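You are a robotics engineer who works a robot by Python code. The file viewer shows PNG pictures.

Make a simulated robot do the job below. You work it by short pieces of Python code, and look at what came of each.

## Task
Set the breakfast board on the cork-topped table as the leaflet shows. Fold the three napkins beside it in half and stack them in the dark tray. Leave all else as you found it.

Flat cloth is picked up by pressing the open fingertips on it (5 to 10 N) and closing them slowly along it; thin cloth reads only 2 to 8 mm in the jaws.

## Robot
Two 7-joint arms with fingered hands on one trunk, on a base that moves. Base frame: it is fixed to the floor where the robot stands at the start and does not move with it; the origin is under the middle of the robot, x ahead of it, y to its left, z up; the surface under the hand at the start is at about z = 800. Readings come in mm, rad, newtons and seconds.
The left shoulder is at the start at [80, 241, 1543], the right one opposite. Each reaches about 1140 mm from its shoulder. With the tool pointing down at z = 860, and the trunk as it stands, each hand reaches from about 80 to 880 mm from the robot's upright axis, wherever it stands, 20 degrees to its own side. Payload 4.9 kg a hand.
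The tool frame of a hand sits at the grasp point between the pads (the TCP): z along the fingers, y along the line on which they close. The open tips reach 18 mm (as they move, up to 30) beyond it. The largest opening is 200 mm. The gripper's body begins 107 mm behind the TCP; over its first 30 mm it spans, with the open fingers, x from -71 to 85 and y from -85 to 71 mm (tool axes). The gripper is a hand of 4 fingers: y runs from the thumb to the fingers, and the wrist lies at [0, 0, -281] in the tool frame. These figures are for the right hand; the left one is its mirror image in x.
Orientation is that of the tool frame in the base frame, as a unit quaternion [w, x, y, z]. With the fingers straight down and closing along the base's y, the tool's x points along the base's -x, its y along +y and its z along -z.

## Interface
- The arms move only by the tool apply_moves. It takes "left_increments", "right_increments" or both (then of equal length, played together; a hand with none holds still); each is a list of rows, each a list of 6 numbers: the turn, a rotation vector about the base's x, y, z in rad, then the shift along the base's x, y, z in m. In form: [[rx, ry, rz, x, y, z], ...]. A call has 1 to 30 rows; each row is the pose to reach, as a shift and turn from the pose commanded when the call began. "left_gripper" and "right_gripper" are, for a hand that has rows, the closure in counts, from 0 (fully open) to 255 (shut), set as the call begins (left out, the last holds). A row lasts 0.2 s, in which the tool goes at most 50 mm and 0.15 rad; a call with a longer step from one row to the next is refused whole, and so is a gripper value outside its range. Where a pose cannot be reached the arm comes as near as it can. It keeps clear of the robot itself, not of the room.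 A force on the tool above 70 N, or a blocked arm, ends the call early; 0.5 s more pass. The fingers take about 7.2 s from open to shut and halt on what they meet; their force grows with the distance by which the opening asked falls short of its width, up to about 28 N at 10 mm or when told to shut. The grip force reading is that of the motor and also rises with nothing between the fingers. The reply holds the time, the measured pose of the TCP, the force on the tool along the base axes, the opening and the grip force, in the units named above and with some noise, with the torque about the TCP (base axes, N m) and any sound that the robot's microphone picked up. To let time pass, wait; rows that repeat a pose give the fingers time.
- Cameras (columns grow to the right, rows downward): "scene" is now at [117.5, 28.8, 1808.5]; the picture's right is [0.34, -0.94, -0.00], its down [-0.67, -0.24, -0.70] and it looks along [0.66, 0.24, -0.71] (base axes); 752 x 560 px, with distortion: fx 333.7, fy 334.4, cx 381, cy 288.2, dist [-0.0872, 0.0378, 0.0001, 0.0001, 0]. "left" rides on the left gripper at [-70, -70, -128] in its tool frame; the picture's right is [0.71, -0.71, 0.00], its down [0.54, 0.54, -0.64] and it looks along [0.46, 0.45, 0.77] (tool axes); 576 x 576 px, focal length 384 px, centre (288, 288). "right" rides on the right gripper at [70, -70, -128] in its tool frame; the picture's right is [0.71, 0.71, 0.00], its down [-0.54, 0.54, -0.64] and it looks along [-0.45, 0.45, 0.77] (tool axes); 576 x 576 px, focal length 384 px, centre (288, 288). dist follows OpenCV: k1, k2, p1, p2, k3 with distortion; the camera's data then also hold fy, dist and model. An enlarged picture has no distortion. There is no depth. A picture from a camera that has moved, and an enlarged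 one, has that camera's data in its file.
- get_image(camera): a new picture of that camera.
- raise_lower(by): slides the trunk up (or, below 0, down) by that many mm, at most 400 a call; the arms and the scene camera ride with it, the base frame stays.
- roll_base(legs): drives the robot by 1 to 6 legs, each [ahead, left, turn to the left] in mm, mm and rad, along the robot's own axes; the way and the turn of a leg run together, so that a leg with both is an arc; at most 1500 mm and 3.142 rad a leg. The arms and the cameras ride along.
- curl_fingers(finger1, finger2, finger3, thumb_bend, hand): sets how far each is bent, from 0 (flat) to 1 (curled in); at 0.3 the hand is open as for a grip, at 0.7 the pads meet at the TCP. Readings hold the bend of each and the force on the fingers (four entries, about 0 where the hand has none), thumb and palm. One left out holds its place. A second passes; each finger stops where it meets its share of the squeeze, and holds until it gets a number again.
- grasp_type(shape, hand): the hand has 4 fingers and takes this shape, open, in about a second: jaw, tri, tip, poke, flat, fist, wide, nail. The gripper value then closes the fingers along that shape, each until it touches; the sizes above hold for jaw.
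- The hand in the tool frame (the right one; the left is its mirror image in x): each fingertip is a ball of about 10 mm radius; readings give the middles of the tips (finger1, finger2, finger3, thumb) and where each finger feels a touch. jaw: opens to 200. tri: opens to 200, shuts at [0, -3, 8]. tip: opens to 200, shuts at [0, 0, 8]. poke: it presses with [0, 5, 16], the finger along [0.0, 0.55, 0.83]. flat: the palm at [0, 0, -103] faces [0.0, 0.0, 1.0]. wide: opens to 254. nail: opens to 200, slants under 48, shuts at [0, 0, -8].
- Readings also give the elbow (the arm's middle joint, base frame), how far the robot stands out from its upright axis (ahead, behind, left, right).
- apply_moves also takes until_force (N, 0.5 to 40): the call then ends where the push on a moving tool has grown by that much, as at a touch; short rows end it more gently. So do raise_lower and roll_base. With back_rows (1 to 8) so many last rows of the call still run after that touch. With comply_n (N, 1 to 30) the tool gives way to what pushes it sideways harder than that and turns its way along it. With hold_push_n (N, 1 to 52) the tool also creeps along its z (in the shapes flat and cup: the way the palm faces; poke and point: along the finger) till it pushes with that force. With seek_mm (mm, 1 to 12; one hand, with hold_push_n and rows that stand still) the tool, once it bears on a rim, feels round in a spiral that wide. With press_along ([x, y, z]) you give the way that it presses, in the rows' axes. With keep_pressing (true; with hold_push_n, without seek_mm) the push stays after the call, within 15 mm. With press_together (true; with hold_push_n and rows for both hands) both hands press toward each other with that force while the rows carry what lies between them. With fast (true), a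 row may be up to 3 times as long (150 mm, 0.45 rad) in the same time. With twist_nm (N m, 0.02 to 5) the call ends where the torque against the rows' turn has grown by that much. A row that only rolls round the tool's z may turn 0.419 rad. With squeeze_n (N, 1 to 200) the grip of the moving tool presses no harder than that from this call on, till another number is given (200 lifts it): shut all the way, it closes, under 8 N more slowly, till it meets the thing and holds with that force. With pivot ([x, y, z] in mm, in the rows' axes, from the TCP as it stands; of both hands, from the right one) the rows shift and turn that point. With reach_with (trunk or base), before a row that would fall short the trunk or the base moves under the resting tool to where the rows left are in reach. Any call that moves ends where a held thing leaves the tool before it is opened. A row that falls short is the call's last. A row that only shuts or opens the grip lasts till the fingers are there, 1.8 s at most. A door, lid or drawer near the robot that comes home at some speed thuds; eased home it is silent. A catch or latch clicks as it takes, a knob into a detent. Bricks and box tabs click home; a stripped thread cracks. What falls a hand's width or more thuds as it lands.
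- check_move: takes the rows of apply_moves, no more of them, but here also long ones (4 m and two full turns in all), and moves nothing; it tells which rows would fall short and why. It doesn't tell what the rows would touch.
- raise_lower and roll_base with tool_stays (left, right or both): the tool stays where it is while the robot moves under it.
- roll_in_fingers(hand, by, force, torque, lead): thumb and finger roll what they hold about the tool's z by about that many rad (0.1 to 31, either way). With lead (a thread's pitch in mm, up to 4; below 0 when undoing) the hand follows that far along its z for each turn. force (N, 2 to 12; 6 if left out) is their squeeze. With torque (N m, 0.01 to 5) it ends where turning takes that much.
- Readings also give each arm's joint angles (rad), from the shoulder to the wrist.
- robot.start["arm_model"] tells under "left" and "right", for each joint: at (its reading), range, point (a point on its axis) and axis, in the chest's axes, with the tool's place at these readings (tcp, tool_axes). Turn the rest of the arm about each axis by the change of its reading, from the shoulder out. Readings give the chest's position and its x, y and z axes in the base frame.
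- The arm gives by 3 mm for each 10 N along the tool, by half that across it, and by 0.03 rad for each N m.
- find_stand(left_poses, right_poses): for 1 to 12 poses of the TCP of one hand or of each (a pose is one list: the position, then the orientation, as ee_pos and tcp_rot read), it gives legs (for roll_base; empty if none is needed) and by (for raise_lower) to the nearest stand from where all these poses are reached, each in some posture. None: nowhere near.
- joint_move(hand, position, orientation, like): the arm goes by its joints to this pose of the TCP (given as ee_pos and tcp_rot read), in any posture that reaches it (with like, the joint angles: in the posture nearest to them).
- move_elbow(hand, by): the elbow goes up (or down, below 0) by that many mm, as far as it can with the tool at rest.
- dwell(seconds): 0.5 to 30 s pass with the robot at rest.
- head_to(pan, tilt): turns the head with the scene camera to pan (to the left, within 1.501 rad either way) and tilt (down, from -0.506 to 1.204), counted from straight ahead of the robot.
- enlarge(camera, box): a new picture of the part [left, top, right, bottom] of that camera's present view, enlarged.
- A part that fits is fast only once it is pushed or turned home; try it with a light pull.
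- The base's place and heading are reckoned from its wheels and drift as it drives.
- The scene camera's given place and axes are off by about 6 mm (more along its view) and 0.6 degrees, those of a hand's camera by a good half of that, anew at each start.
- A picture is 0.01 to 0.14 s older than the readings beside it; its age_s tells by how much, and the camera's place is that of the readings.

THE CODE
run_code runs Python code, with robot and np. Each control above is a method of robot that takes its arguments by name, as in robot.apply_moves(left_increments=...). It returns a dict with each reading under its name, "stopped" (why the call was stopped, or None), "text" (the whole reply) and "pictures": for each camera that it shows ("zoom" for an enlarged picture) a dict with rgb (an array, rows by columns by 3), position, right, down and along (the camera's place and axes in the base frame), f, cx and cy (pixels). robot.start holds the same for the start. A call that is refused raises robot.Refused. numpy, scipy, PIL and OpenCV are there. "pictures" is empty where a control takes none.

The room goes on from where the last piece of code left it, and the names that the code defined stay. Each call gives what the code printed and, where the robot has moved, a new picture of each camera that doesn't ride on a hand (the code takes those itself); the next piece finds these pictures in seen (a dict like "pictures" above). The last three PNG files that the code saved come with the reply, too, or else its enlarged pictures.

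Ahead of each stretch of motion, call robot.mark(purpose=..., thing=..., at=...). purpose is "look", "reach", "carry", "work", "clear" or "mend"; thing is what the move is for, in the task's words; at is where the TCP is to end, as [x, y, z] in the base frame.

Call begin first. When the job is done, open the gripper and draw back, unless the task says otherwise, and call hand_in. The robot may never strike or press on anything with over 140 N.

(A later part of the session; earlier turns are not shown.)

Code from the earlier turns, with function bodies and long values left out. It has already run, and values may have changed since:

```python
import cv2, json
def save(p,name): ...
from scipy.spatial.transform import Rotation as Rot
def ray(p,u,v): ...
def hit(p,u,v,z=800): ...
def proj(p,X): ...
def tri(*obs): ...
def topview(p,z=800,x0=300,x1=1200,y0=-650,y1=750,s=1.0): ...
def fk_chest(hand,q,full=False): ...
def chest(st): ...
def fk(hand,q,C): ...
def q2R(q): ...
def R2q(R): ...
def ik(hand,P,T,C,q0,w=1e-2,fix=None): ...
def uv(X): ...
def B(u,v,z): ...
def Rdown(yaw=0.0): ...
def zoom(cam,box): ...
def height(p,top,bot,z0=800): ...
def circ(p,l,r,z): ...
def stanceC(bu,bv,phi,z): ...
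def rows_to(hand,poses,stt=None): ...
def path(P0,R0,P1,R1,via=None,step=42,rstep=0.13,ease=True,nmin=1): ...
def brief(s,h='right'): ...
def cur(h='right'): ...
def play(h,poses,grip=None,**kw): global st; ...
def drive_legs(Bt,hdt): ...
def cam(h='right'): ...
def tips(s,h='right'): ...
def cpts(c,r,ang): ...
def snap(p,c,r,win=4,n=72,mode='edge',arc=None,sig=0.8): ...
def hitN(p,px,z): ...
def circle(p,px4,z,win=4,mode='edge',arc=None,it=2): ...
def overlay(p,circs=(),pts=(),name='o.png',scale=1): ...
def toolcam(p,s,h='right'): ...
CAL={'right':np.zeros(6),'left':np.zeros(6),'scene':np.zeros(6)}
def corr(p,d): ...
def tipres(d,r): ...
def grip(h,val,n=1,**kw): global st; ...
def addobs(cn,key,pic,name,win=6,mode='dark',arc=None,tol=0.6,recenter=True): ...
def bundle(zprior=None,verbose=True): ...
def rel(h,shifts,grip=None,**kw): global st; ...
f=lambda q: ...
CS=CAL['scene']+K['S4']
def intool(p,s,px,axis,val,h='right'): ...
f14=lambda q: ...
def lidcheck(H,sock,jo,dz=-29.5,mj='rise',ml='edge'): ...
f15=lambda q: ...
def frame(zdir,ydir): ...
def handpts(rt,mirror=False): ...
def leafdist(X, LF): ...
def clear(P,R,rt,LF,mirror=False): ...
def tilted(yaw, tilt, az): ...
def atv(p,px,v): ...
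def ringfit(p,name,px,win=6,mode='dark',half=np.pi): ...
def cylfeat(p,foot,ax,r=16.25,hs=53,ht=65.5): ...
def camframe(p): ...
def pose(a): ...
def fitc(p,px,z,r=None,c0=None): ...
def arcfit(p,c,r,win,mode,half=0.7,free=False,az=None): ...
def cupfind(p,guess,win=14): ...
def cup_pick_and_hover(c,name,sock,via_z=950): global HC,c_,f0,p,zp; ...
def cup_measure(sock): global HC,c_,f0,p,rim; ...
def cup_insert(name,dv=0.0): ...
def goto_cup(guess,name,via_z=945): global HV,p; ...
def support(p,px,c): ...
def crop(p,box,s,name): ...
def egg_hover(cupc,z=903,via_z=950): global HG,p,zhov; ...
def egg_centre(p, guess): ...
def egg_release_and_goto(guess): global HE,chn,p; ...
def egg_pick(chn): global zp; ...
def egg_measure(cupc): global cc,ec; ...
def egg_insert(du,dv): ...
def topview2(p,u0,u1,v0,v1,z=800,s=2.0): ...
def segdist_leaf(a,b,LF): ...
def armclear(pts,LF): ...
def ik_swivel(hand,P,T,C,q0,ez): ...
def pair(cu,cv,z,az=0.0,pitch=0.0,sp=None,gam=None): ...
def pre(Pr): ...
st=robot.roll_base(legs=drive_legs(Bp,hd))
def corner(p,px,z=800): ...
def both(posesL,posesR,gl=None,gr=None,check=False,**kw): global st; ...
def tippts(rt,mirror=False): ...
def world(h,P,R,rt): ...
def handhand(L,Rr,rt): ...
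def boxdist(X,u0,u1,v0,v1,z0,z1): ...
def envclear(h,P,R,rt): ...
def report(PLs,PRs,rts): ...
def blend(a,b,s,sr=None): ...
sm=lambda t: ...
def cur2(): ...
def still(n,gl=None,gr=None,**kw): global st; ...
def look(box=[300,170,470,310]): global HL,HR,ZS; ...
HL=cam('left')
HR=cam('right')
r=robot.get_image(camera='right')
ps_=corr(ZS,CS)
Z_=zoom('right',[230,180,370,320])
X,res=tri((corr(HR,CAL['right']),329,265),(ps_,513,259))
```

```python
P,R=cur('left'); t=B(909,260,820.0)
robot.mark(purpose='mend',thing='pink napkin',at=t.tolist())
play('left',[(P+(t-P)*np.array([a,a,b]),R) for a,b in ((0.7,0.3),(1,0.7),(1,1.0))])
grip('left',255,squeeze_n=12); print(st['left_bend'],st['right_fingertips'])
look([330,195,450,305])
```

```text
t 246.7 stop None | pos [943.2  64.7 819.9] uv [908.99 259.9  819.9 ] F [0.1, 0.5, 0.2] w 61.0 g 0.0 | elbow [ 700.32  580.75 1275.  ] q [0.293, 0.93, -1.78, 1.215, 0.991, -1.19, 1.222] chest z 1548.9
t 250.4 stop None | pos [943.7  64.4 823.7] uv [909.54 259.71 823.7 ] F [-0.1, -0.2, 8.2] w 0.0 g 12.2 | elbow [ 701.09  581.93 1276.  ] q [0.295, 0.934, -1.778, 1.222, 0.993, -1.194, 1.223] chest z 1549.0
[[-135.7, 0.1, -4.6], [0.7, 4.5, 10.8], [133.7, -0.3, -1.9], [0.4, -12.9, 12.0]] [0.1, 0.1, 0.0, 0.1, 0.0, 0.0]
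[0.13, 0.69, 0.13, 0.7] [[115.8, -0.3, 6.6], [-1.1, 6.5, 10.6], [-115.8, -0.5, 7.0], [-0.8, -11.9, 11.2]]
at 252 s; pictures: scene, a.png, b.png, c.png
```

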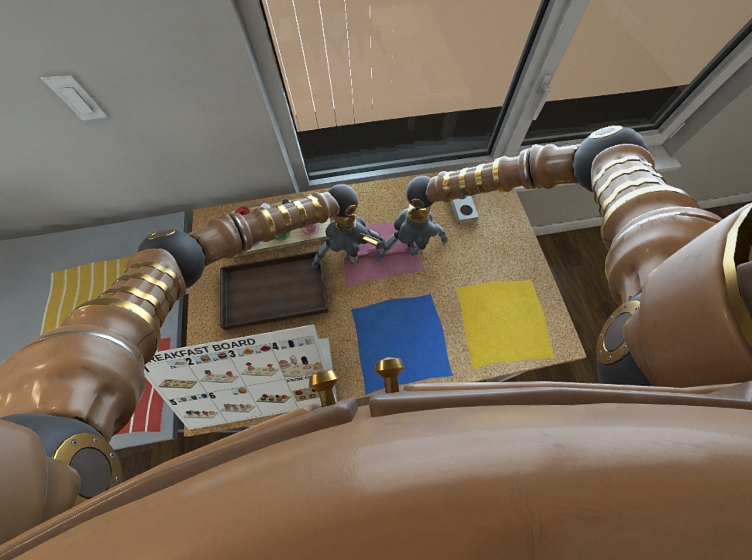

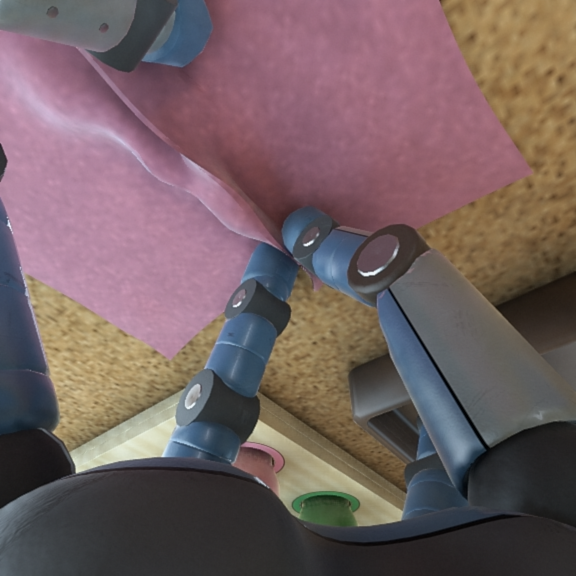

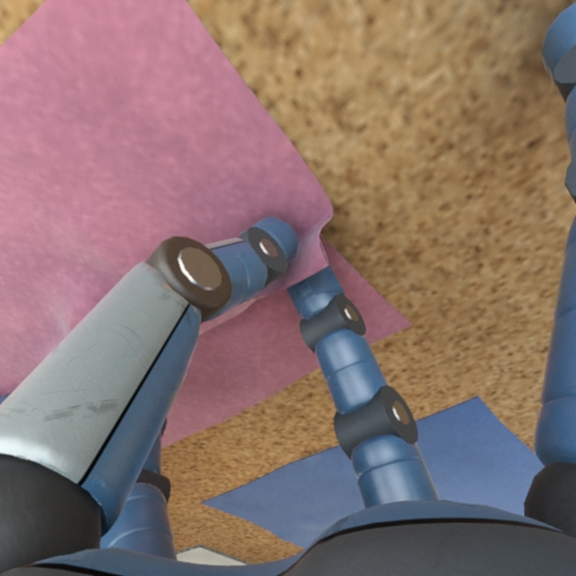

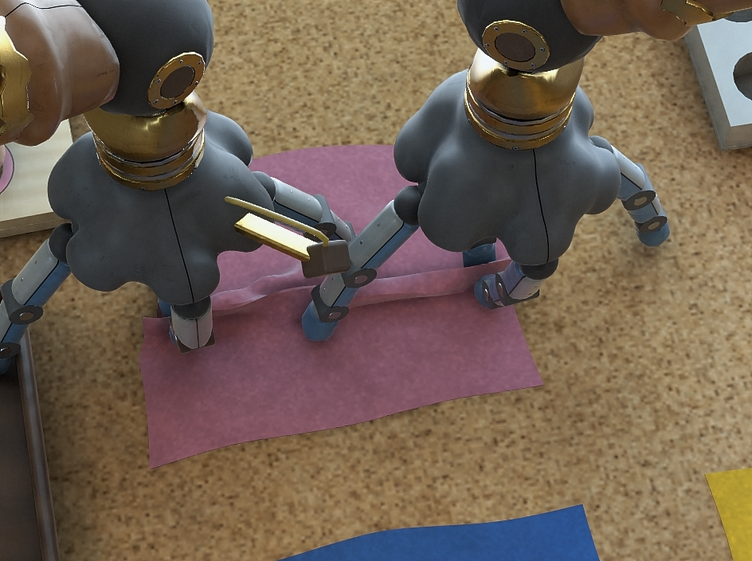

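```python
ps_=corr(ZS,CS); pr=corr(HR,CAL['right'])
print('left cam NL',corner(HL,(533,173)),'FL',corner(HL,(172,359)),'far edge',corner(HL,(25,274)),corner(HL,(100,312)),'near edge',corner(HL,(440,2)),corner(HL,(483,100)))
print('scene NL',corner(ps_,(151,467)),'NR',corner(ps_,(543,384)),'near',[corner(ps_,q) for q in [(250,442),(350,426),(450,400)]],'far',[corner(ps_,q) for q in [(255,157),(300,148),(350,145),(392,146)]])
print('right cam far edge',corner(pr,(45,0)),corner(pr,(0,45)),'right edge',corner(pr,(187,0)),corner(pr,(260,100)),corner(pr,(331,205)),'NR',corner(pr,(411,325)))
for h in ('left','right'): print(h,uv(tips(st,h)[[1,3]].mean(0)))
save(zoom('left',[230,180,370,320]),'a.png')
```

```text
left cam NL [809.4, 296.2] FL [1018.9, 284.5] far edge [1026.5, 194.6] [1019.4, 233.6] near edge [815.9, 219.2] [815.5, 256.1]
scene NL [813.1, 296.5] NR [820.9, 37.6] near [[817.8, 231.6], [816.2, 166.6], [821.6, 99.4]] far [[1030.4, 189.7], [1031.5, 157.8], [1027.0, 123.4], [1020.4, 95.0]]
right cam far edge [1013.3, 60.7] [1016.1, 82.9] right edge [986.6, 27.2] [952.0, 28.3] [903.5, 31.7] NR [819.5, 38.1]
left [905.39 259.71 812.27]
right [898.58  58.23 811.9 ]
at 255 s; pictures: a.png
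```

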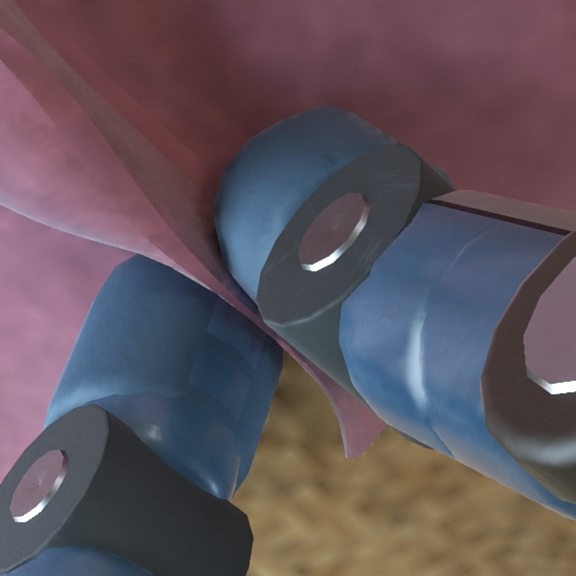

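```python
robot.mark(purpose='mend',thing='pink napkin',at=B(902,159,820).tolist())
still(12,gl=180,gr=180,hold_push_n=6,squeeze_n=12)
look([330,195,450,305])
```

```text
t 258.8 stop None | pos [944.   64.9 820.2] uv [909.73 260.26 820.2 ] F [1.1, 1.3, 8.0] w 58.8 g 0.0 | elbow [ 699.34  580.54 1274.  ] q [0.293, 0.927, -1.775, 1.213, 0.988, -1.194, 1.218] chest z 1548.9
t 258.8 stop None | pos [ 888.6 -131.3  819.8] uv [896.45  56.82 819.8 ] F [-1.1, 0.0, 5.6] w 58.5 g 0.1 | elbow [ 693.61 -193.66 1368.  ] q [0.672, 1.211, -2.229, 1.445, 1.208, -0.908, -2.234] chest z 1548.9
left [[-146.1, 0.0, -13.1], [0.6, 40.9, 9.3], [144.9, 0.2, -11.6], [0.5, -41.2, 9.5]] [0.0, 0.0, 0.0, 0.0, 4.6, 0.0] [None, None, None, [1.3, -42.9, 19.9]]
right [[144.8, -0.7, -12.7], [0.0, 38.7, 8.0], [-146.4, -0.2, -13.0], [0.6, -38.6, 7.8]] [0.1, 0.1, 0.1, 0.1, 0.0, 0.1] None
at 259 s; pictures: scene, a.png, b.png, c.png
```

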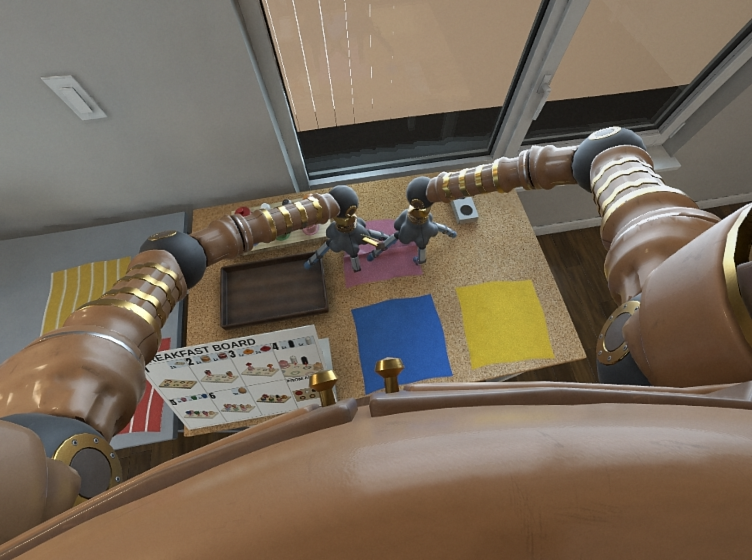

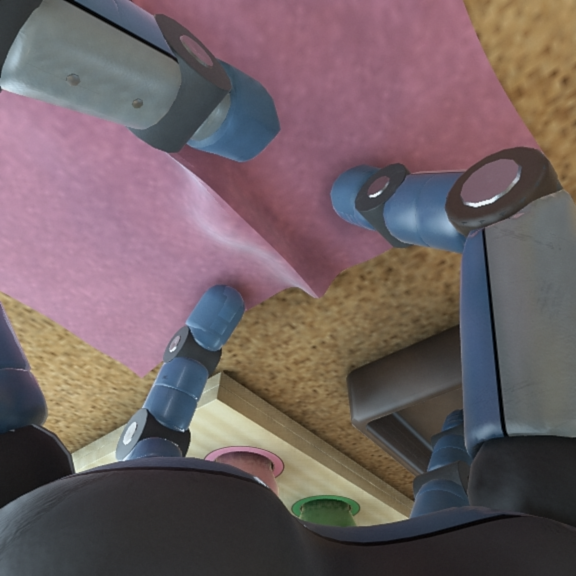

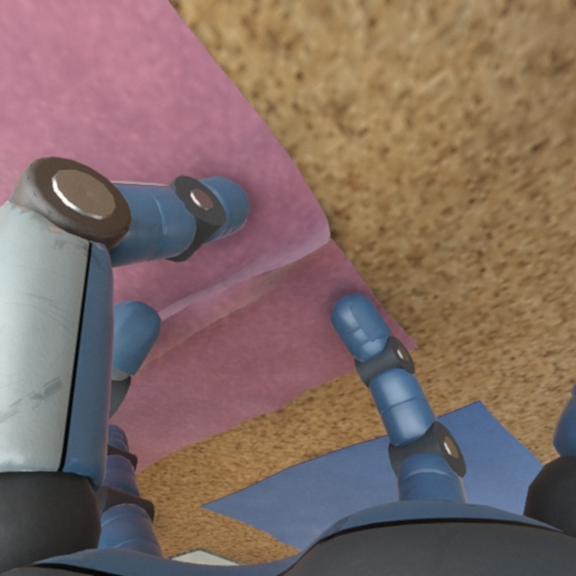

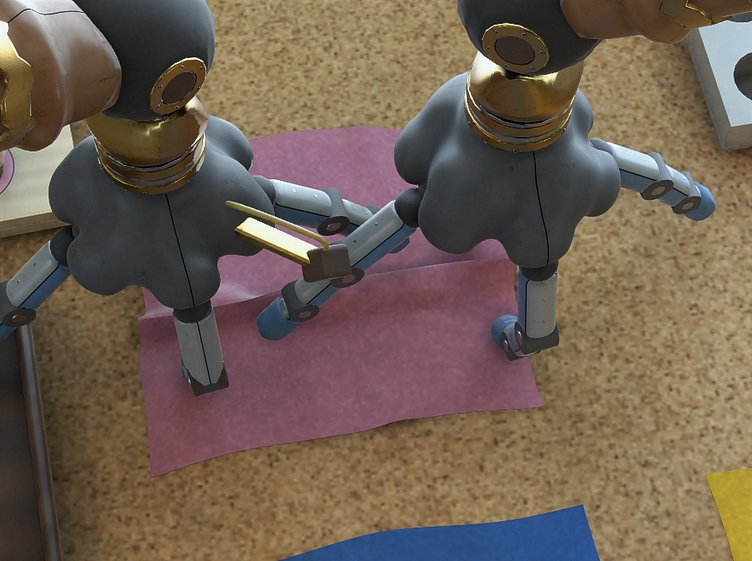

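```python
ps_=corr(ZS,CS); pr=corr(HR,CAL['right'])
print('left cam FL',corner(HL,(141,378)),'far edge',corner(HL,(2,293)),corner(HL,(75,338)),'near edge',corner(HL,(465,2)),corner(HL,(495,80)),corner(HL,(535,142)),'left edge',corner(HL,(248,307)),corner(HL,(385,250)))
print('scene NL',corner(ps_,(152,477)),'NR',corner(ps_,(542,405)),'near',[corner(ps_,q) for q in [(250,447),(350,431),(450,412)]],'far',[corner(ps_,q) for q in [(255,137),(300,130),(350,127),(395,128)]])
print('right cam right edge',corner(pr,(168,0)),corner(pr,(250,100)),corner(pr,(312,195)),corner(pr,(372,297)),'NR',corner(pr,(419,346)))
X,res=tri((HL,318,298),(ps_,140,319)); print('left apex',uv(X),res)
X,res=tri((pr,329,238),(ps_,512,260)); print('right apex',uv(X),res)
for h in ('left','right'): print(h,[uv(x).round(1).tolist() for x in tips(st,h)[[1,3]]])
```

```text
left cam FL [1045.0, 283.1] far edge [1043.6, 193.8] [1044.5, 236.2] near edge [810.4, 223.7] [810.5, 251.2] [805.8, 281.8] left edge [950.2, 278.8] [875.3, 290.9]
scene NL [806.3, 297.0] NR [806.6, 42.0] near [[814.6, 232.3], [813.0, 167.3], [813.4, 101.4]] far [[1046.8, 186.8], [1046.3, 155.1], [1041.8, 120.4], [1034.7, 89.9]]
right cam right edge [990.2, 30.9] [954.9, 30.2] [913.6, 34.3] [852.1, 43.2] NR [805.6, 41.2]
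left apex [912.08 286.74 813.1 ] [0.9, 0.9]
right apex [904.21  37.32 818.2 ] [2.5, 2.5]
left [[950.3, 265.7, 811.2], [868.8, 255.8, 810.4]]
right [[858.0, 52.2, 811.8], [934.8, 60.8, 812.0]]
at 259 s; pictures: none, as the robot has not moved
```

```python
(PL,RL),(PR,RR)=cur2(); tL=B(927.5,261,821.5); tR=B(918.5,57,821.5); Rz_=lambda a:Rot.from_rotvec([0,0,a]).as_matrix()
dy=np.radians(1.5); PLs=[];PRs=[]
for s,dz in ((0,7),(0.5,11),(1,9),(1,0)):
    PLs.append((PL+(tL-PL)*s+[0,0,dz],Rz_(dy*s)@RL)); PRs.append((PR+(tR-PR)*s+[0,0,dz],Rz_(dy*s)@RR))
report(PLs[-1:],PRs[-1:],40)
robot.mark(purpose='mend',thing='pink napkin',at=B(923,159,820).tolist())
both(PLs,PRs)
still(5,hold_push_n=5)
look([330,195,450,305])
```

```text
[928. 261. 822.] [919.  57. 822.] rt 40 hh 9 {'leaf': 279, 'tray': 12, 'board': 29, 'holder': 40}
t 260.1 stop None | pos [960.8  61.6 819.8] uv [926.85 260.53 819.8 ] F [0.6, -0.2, 3.8] w 58.8 g 0.1 | elbow [ 702.41  570.97 1275.  ] q [0.267, 0.927, -1.742, 1.157, 0.997, -1.189, 1.201] chest z 1549.0
t 260.1 stop None | pos [ 909.8 -135.3  819.7] uv [918.02  57.33 819.7 ] F [1.4, -0.6, 0.6] w 59.9 g 0.0 | elbow [ 699.56 -183.19 1365.  ] q [0.646, 1.203, -2.201, 1.379, 1.251, -0.913, -2.32] chest z 1549.0
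t 261.6 stop None | pos [960.2  62.  819.6] uv [926.18 260.8  819.6 ] F [-0.5, -1.1, 3.2] w 58.8 g 0.0 | elbow [ 701.43  570.76 1275.  ] q [0.267, 0.925, -1.74, 1.157, 0.998, -1.189, 1.199] chest z 1548.9
t 261.6 stop None | pos [ 910.5 -135.5  820.1] uv [918.74  57.28 820.1 ] F [1.3, -0.1, 6.6] w 56.6 g 0.2 | elbow [ 699.77 -184.17 1365.  ] q [0.646, 1.203, -2.201, 1.379, 1.251, -0.911, -2.32] chest z 1548.9
left [[-146.1, 0.0, -13.1], [0.0, 38.0, 7.4], [144.9, 0.2, -11.6], [0.2, -37.6, 7.9]] [0.0, 0.0, 0.0, 0.0, 1.8, 0.0] [None, None, None, [1.6, -40.8, 19.0]]
right [[144.8, -0.7, -12.7], [0.0, 38.7, 8.0], [-146.4, -0.2, -13.0], [0.1, -38.7, 8.8]] [0.0, 0.0, 0.0, 0.0, 0.0, 0.0] None
at 262 s; pictures: scene, a.png, b.png, c.png
```

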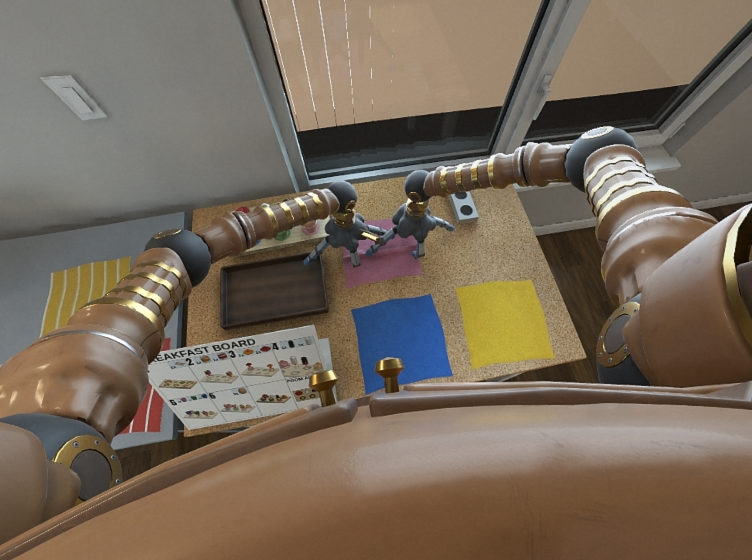

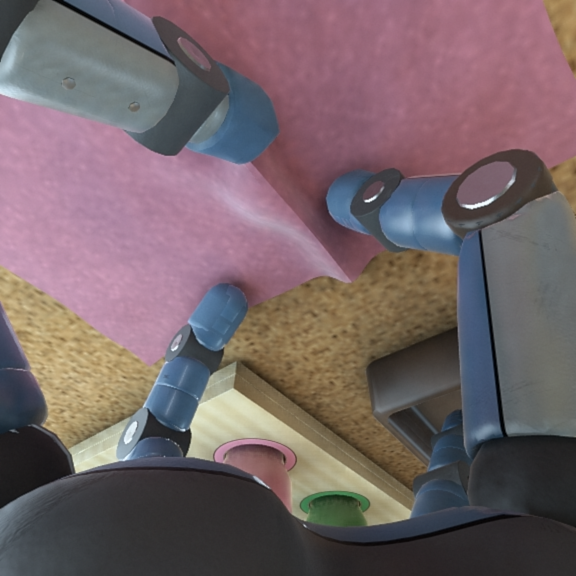

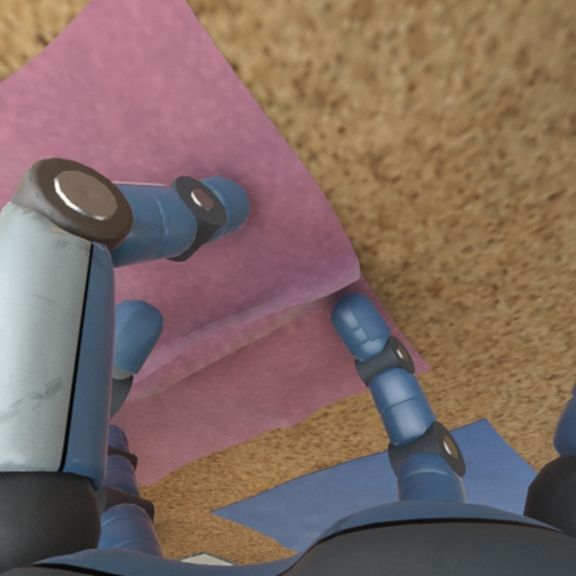

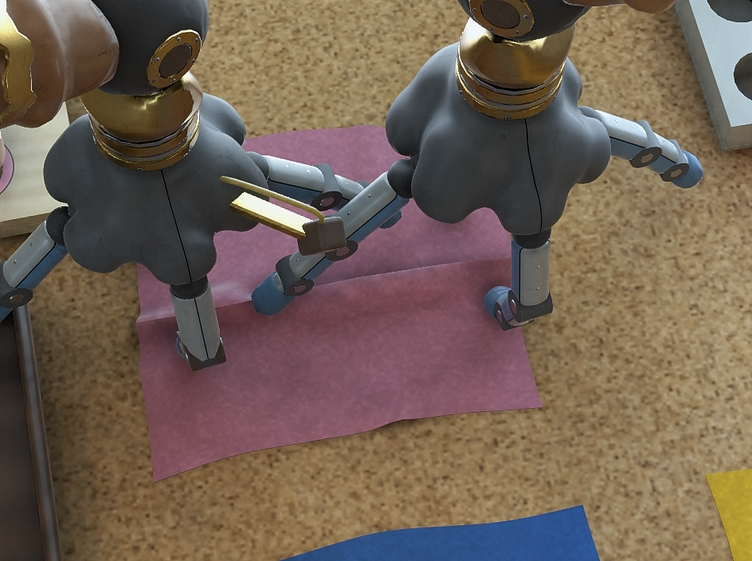

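```python
def edges():
    ps_=corr(ZS,CS); im=cv2.cvtColor(topview2(ps_,760,1090,0,320,s=2.0),cv2.COLOR_RGB2HSV)
    return im
robot.mark(purpose='work',thing='pink napkin',at=B(923,159,820).tolist())
still(4,gl=218,gr=218,hold_push_n=5,squeeze_n=12); print(st['stopped'])
look([330,195,450,305])
```

```text
t 263.0 stop stopped in row 1 (left hand): the held thing left the tool; the commanded pose is now the measured one | pos [960.2  62.1 818.7] uv [926.16 260.9  818.7 ] F [0.6, -0.2, 0.4] w 29.2 g 11.5 | elbow [ 701.22  571.74 1274.  ] q [0.269, 0.925, -1.74, 1.159, 0.993, -1.189, 1.201] chest z 1548.9
t 263.0 stop stopped in row 1 (left hand): the held thing left the tool; the commanded pose is now the measured one | pos [ 910.5 -135.7  818.1] uv [918.79  57.08 818.1 ] F [-0.1, -1.1, 1.3] w 27.4 g 11.2 | elbow [ 699.56 -183.19 1364.  ] q [0.644, 1.201, -2.201, 1.375, 1.251, -0.913, -2.321] chest z 1548.9
left [[-139.1, 0.5, -6.9], [-0.3, 15.5, 3.3], [137.8, -0.8, -5.8], [-0.3, -17.9, 4.9]] [0.0, 0.0, 0.1, 0.1, 0.1, 0.0] None
right [[139.0, -0.1, -8.0], [-0.2, 15.7, 4.0], [-139.1, 0.5, -8.4], [0.2, -17.3, 5.0]] [0.0, 0.0, 0.1, 0.0, 0.1, 0.1] None
stopped in row 1 (left hand): the held thing left the tool; the commanded pose is now the measured one
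at 264 s; pictures: scene, a.png, b.png, c.png
```

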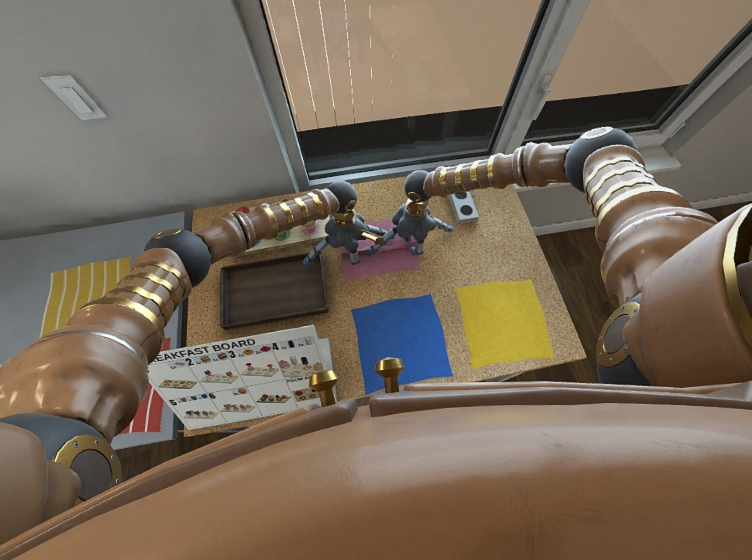

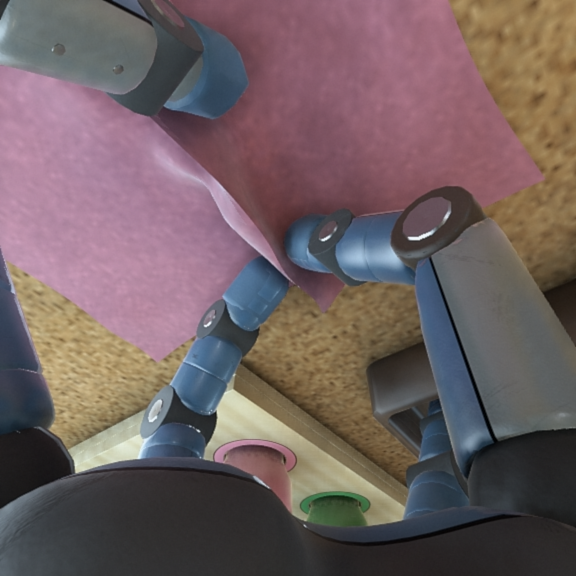

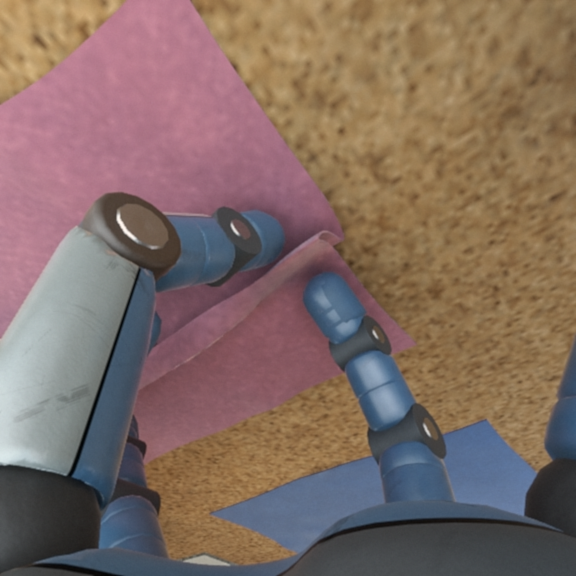

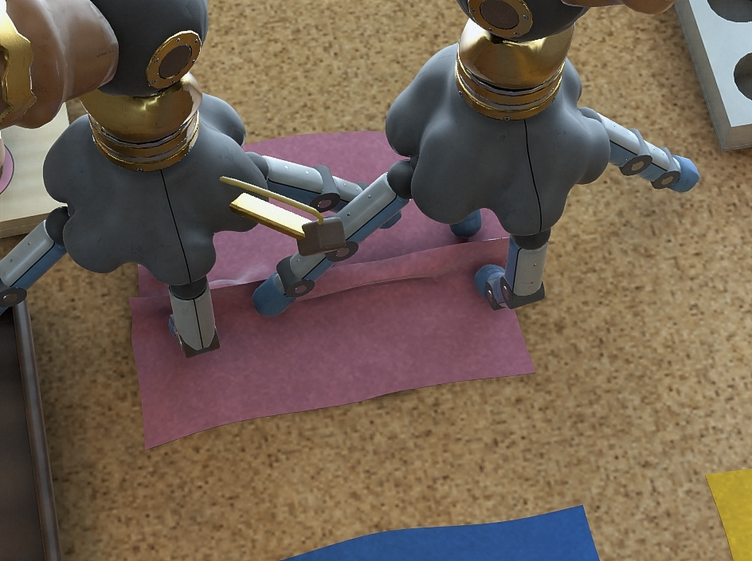

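```python
ps_=corr(ZS,CS); pr=corr(HR,CAL['right'])
print('left cam FL',corner(HL,(158,361)),'NL',corner(HL,(544,177)),'far edge',corner(HL,(10,265)),corner(HL,(85,308)),'near edge',corner(HL,(452,2)),corner(HL,(490,100)))
print('scene NL',corner(ps_,(147,450)),'NR',corner(ps_,(537,372)),'near',[corner(ps_,q) for q in [(250,416),(350,401),(450,381)]],'far',[corner(ps_,q) for q in [(250,144),(300,135),(345,131),(385,131)]])
print('right cam far edge',corner(pr,(127,0)),corner(pr,(65,57)),corner(pr,(0,104)),'right edge',corner(pr,(190,0)),corner(pr,(270,130)),corner(pr,(343,237)),'NR',corner(pr,(416,344)))
X,res=tri((HL,326,312),(ps_,131,299)); print('left apex',uv(X),res)
X,res=tri((pr,322,233),(ps_,509,239)); print('right apex',uv(X),res)
for h in ('left','right'): print(h,[uv(x).round(1).tolist() for x in tips(st,h)[[1,3]]])
save(zoom('right',[230,170,390,330]),'a.png'); save(zoom('left',[220,190,380,350]),'b.png')
```

```text
left cam FL [1037.8, 281.2] NL [823.3, 295.7] far edge [1039.3, 190.7] [1035.0, 229.0] near edge [831.5, 219.2] [831.3, 254.1]
scene NL [825.8, 297.1] NR [830.7, 39.4] near [[836.4, 228.3], [834.2, 163.0], [835.5, 96.4]] far [[1041.8, 191.2], [1042.3, 155.8], [1039.3, 124.5], [1033.8, 97.2]]
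right cam far edge [1019.8, 43.2] [1022.4, 70.7] [1027.7, 100.8] right edge [1008.7, 28.4] [965.9, 32.8] [912.6, 35.5] NR [831.5, 39.7]
left apex [925.34 290.1  819.68] [0.1, 0.1]
right apex [925.69  37.17 811.75] [1.1, 1.1]
left [[941.6, 262.8, 815.5], [908.5, 258.0, 813.6]]
right [[903.2, 55.0, 814.1], [935.9, 59.4, 813.1]]
at 264 s; pictures: a.png, b.png
```

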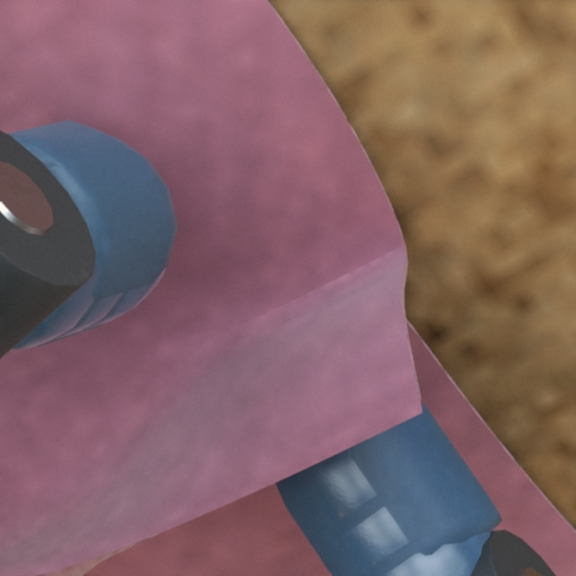

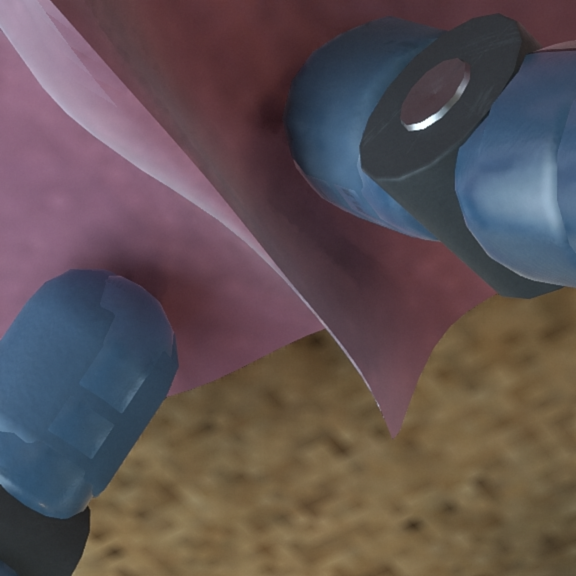

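```python
look([330,195,450,305])
print({k:(v if not isinstance(v,(dict,)) else '...') for k,v in st.items() if k not in ('text','pictures')})
```

```text
{'stopped': 'stopped in row 1 (left hand): the held thing left the tool; the commanded pose is now the measured one', 't': 263.0, 'left_ee_pos': [960.2, 62.1, 818.7], 'left_tcp_rot': [0.004, 0.73, 0.683, 0.002], 'left_wrist_force': [0.6, -0.2, 0.4], 'left_moment': [0.09, 0.02, -0.09], 'left_gripper_width': 29.2, 'left_grasp_force': 11.5, 'left_shape': 'tip', 'left_bend': [0.06, 0.7, 0.01, 0.64], 'left_finger forces': [0.0, 0.0, 0.1, 0.1, 0.1, 0.0], 'left_fingertips': [[-139.1, 0.5, -6.9], [-0.3, 15.5, 3.3], [137.8, -0.8, -5.8], [-0.3, -17.9, 4.9]], 'left_joint angles': [0.269, 0.925, -1.74, 1.159, 0.993, -1.189, 1.201], 'left_elbow': [805.0, 413.0, 1274.0], 'right_ee_pos': [910.5, -135.7, 818.1], 'right_tcp_rot': [0.001, -0.684, 0.73, 0.002], 'right_wrist_force': [-0.1, -1.1, 1.3], 'right_moment': [0.42, 0.04, -0.11], 'right_gripper_width': 27.4, 'right_grasp_force': 11.2, 'right_shape': 'tip', 'right_bend': [0.03, 0.7, 0.0, 0.65], 'right_finger forces': [0.0, 0.0, 0.1, 0.0, 0.1, 0.1], 'right_fingertips': [[139.0, -0.1, -8.0], [-0.2, 15.7, 4.0], [-139.1, 0.5, -8.4], [0.2, -17.3, 5.0]], 'right_joint angles': [0.644, 1.201, -2.201, 1.375, 1.251, -0.913, -2.321], 'right_elbow': [646.0, -325.0, 1364.0], "left joints allow a turn about the tool's z of": [4.189, -2.094], "right joints allow a turn about the tool's z of": [5.934, -0.698], 'trunk travel left (down, up)': [-567.0, 273.0], 'robot x, y, heading': [322.4, 213.9, -0.204], 'stands out': [750.0, 300.0, 370.0, 550.0], 'chest position': [330.2, 209.2, 1548.9], 'chest axes': [[0.9788, -0.2048, -0.0051], [0.2048, 0.9788, 0.001], [0.0048, -0.002, 1.0]], 'head pan, tilt':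 [-0.202, 1.15], 'stopped in row 1 (left hand)': 'the held thing left the tool; the commanded pose is now the measured one'}
at 264 s; pictures: a.png, b.png, c.png
```

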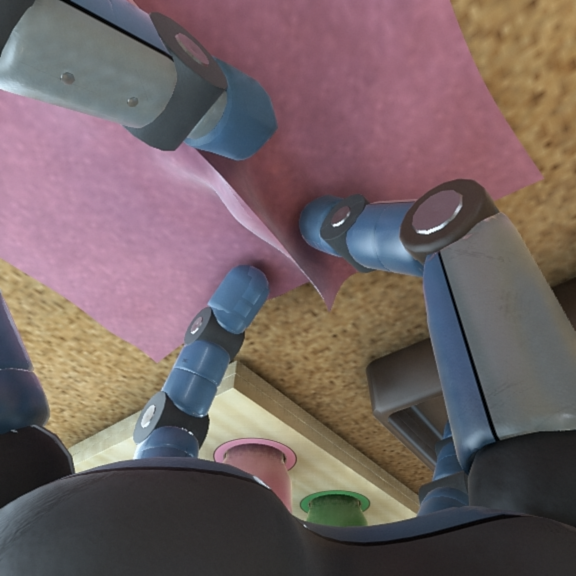

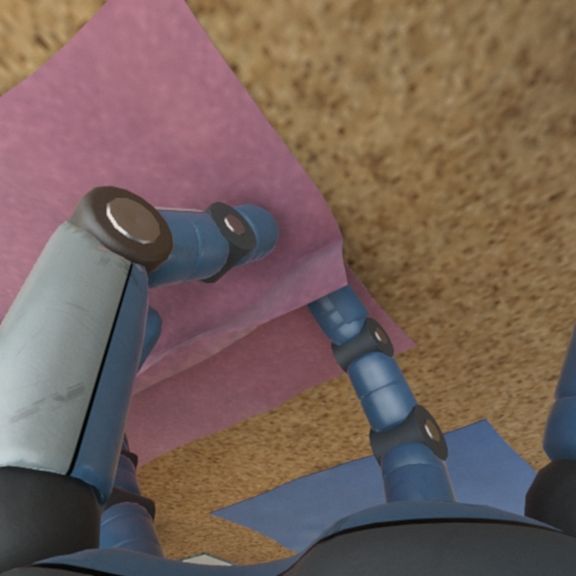

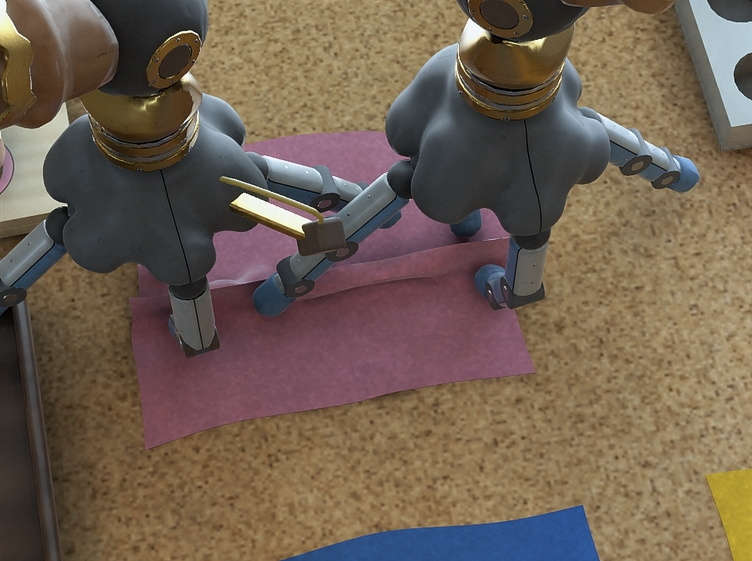

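```python
c=cur2() if False else None
L0=cur('left'); R0=cur('right')
print(uv(L0[0]),uv(R0[0]))
dU=B(1,0,0)-B(0,0,0)
PL=L0[0]+dU*5; PL[2]=819.8
PR=R0[0]+dU*5; PR[2]=819.6
robot.mark(purpose='reach',thing='pink napkin',at=[float(x) for x in PL])
both([(PL,L0[1])]*3,[(PR,R0[1])]*3,gl=255,gr=255,squeeze_n=12)
print(st['stopped'])
for h in ('left','right'): print(h,st[h+'_fingertips'],st[h+'_finger forces'],st[h+'_gripper_width'])
look([330,195,450,305])
```

```text
[926.16 260.9  818.7 ] [918.79  57.08 818.1 ]
t 265.1 stop None | pos [965.3  60.7 820.5] uv [931.44 260.59 820.5 ] F [1.0, -0.4, 2.8] w 1.5 g 0.0 | elbow [ 702.82  569.01 1276.  ] q [0.26, 0.929, -1.731, 1.145, 0.998, -1.189, 1.19] chest z 1548.9
t 265.1 stop None | pos [ 915.  -136.8  820.2] uv [923.42  56.95 820.2 ] F [-0.3, -0.9, 0.4] w 11.1 g 0.1 | elbow [ 701.1  -180.82 1365.  ] q [0.641, 1.201, -2.194, 1.363, 1.262, -0.916, -2.334] chest z 1548.9
None
left [[-146.3, 0.3, -13.7], [-0.5, 12.2, 9.2], [146.6, 0.0, -12.8], [0.0, -10.7, 8.5]] [0.0, 0.0, 0.1, 0.1, 0.1, 0.1] 1.5
right [[140.7, 0.5, -10.0], [-0.4, 20.0, 7.7], [-147.6, 0.6, -13.4], [0.0, -11.1, 8.1]] [0.1, 0.1, 0.1, 0.2, 0.1, 0.0] 11.1
at 266 s; pictures: scene, a.png, b.png, c.png
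```

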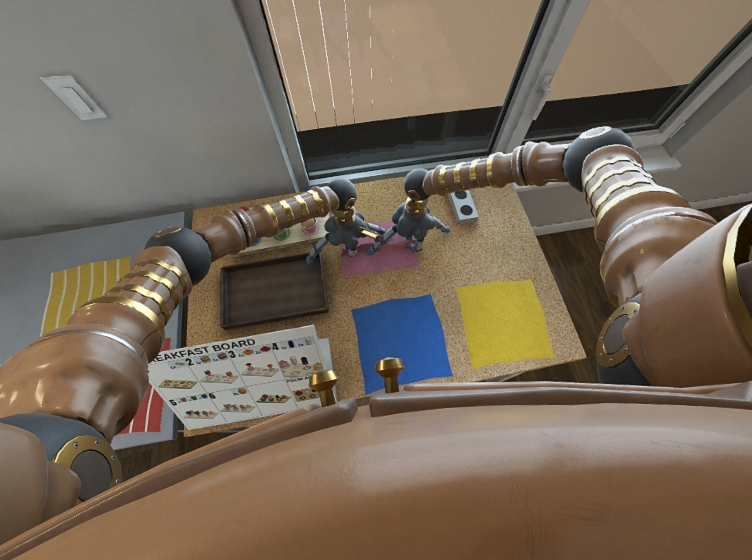

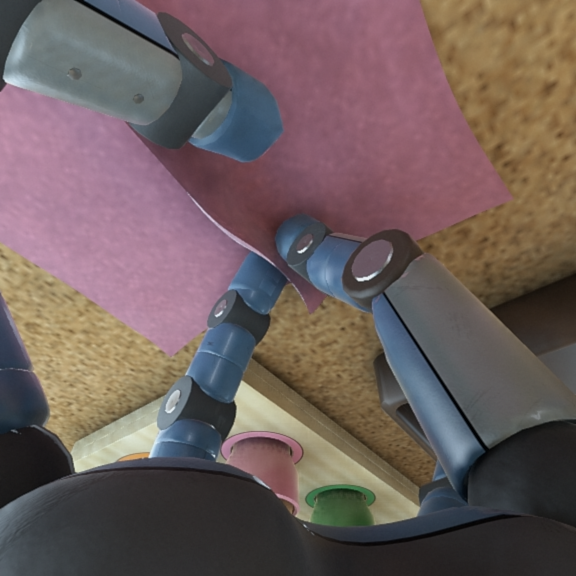

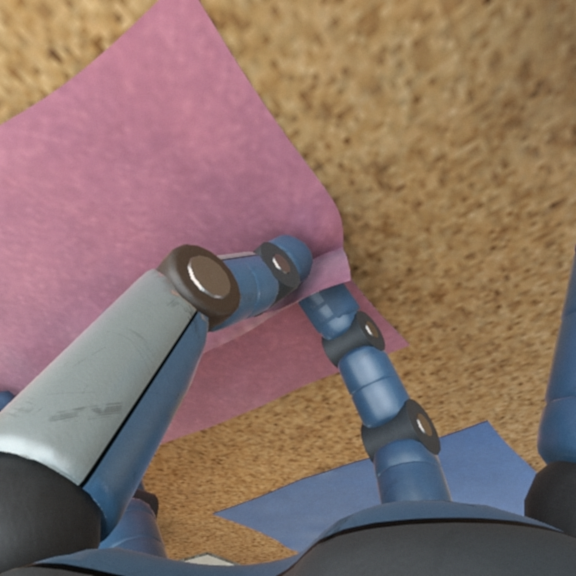

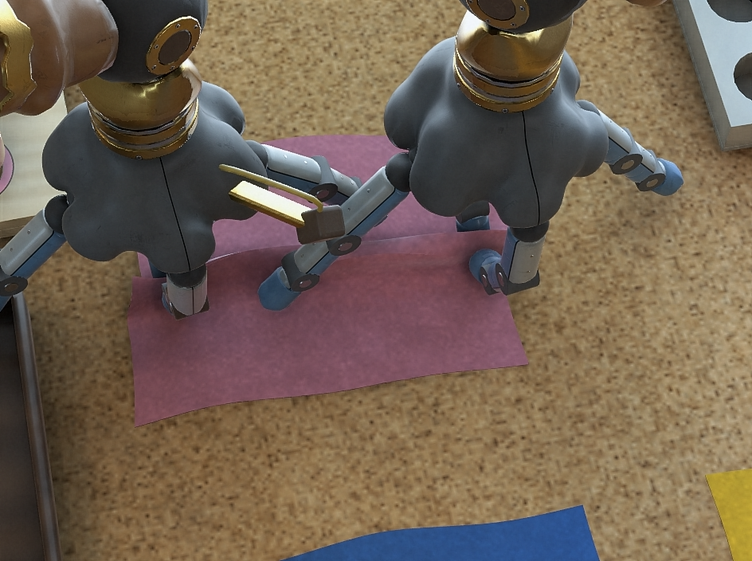

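```python
still(2)
look([330,195,450,305])
```

```text
t 266.9 stop None | pos [966.3  60.1 823.7] uv [932.54 260.21 823.7 ] F [1.4, -0.8, 9.7] w 0.0 g 12.2 | elbow [ 703.57  570.3  1277.  ] q [0.262, 0.93, -1.73, 1.148, 1.0, -1.192, 1.19] chest z 1548.9
t 266.9 stop None | pos [ 915.1 -136.3  820.1] uv [923.41  57.46 820.1 ] F [0.2, -0.9, 0.2] w 3.7 g 12.1 | elbow [ 701.1  -180.82 1365.  ] q [0.639, 1.201, -2.194, 1.361, 1.262, -0.916, -2.334] chest z 1548.9
left [[-117.1, -0.3, 6.4], [0.1, 8.6, 11.9], [119.4, -0.6, 3.6], [0.5, -10.5, 10.7]] [0.0, 0.1, 1.3, 0.0, 0.0, 0.0] [None, None, [105.9, -0.9, -11.9], None]
right [[122.6, 0.0, 4.4], [-0.1, 15.6, 6.1], [-123.3, -0.6, 3.6], [-0.2, -3.8, 7.1]] [0.0, 0.0, 0.1, 0.0, 0.0, 0.1] None
at 267 s; pictures: scene, a.png, b.png, c.png
```

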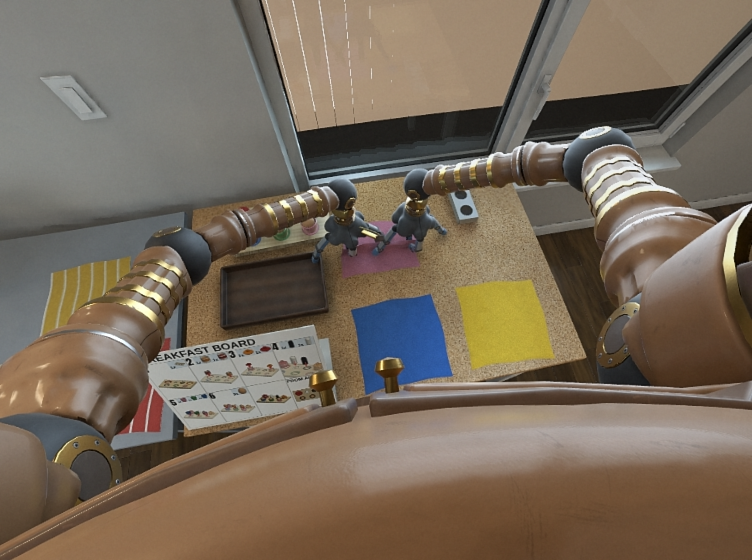

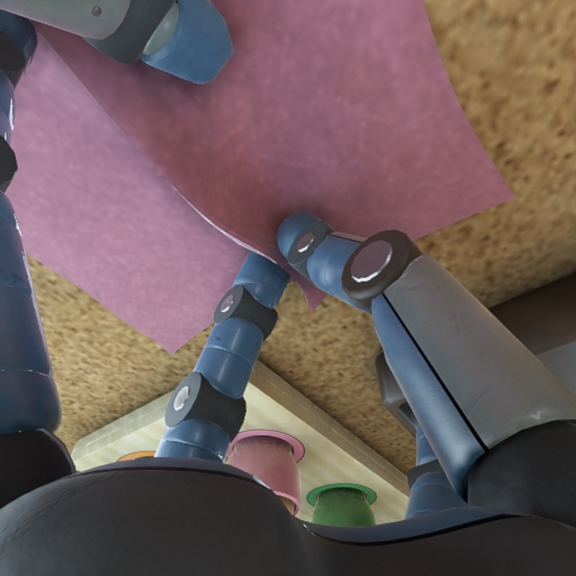

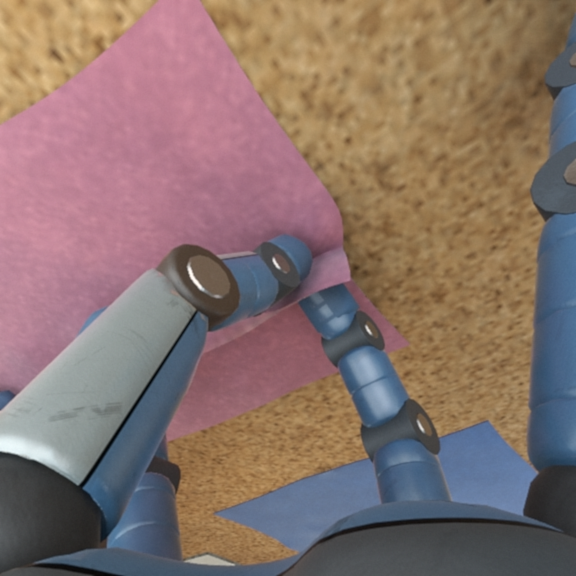

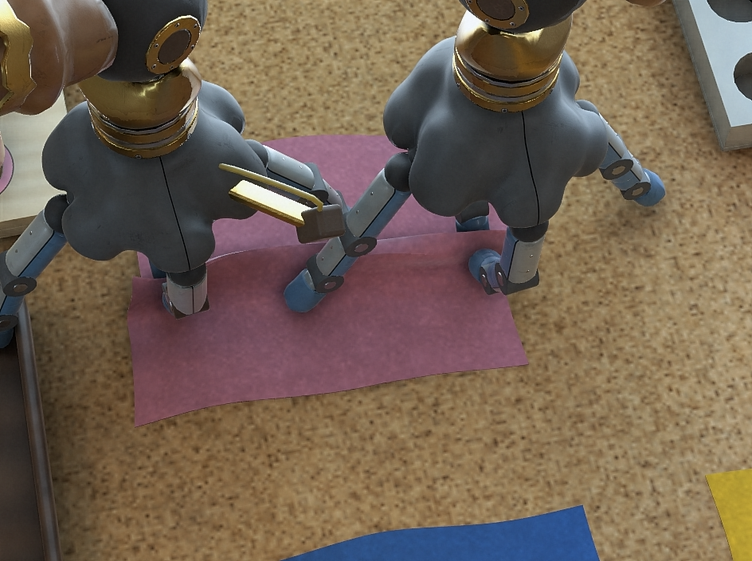

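```python
L0=cur('left'); R0=cur('right')
print(uv(L0[0]),uv(R0[0]))
zs=[826,834,846,862,882,904,926,946,960,966]
PLs=[];PRs=[]
for z in zs:
    a=L0[0].copy(); a[2]=z; b=R0[0].copy(); b[2]=z
    PLs.append((a,L0[1])); PRs.append((b,R0[1]))
print(both(PLs,PRs,check=True))
robot.mark(purpose='work',thing='pink napkin',at=[float(x) for x in PLs[-1][0]])
both(PLs,PRs)
for h in ('left','right'): print(h,st[h+'_fingertips'],st[h+'_finger forces'],st[h+'_gripper_width'])
look([300,170,470,310])
```

```text
[932.54 260.21 823.7 ] [923.41  57.46 820.1 ]
every row is in reach
left fingertips at the last pose, as now bent (base frame): [[958.0, -55.0, 956.0], [975.0, 61.0, 950.0], [974.0, 180.0, 957.0], [956.0, 62.0, 951.0]]
right fingertips at the last pose, as now bent (base frame): [[907.0, -259.0, 962.0], [900.0, -135.0, 960.0], [923.0, -13.0, 962.0], [919.0, -136.0, 959.0]]
t 269.4 stop None | pos [965.8  60.9 962.7] uv [931.89 260.89 962.7 ] F [0.5, 0.9, -0.1] w 0.0 g 11.5 | elbow [ 728.86  619.55 1329.  ] q [0.368, 1.07, -1.689, 1.468, 1.065, -1.41, 1.309] chest z 1548.1
t 269.4 stop None | pos [ 915.3 -136.8  966.2] uv [923.71  57.01 966.2 ] F [-0.8, 1.6, -0.7] w 3.7 g 11.8 | elbow [ 703.7  -231.39 1458.  ] q [0.733, 1.414, -2.101, 1.669, 1.333, -1.065, -2.241] chest z 1548.1
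left [[-116.5, 0.3, 5.6], [0.7, 8.9, 12.4], [115.3, 0.4, 5.9], [0.5, -9.3, 12.4]] [0.1, 0.0, 0.0, 0.0, 0.0, 0.0] 0.0
right [[122.6, 0.0, 4.4], [-0.1, 15.6, 6.1], [-123.3, -0.6, 3.6], [-0.2, -3.8, 7.1]] [0.0, 0.1, 0.1, 0.0, 0.0, 0.0] 3.7
at 271 s; pictures: scene, a.png, b.png, c.png
```

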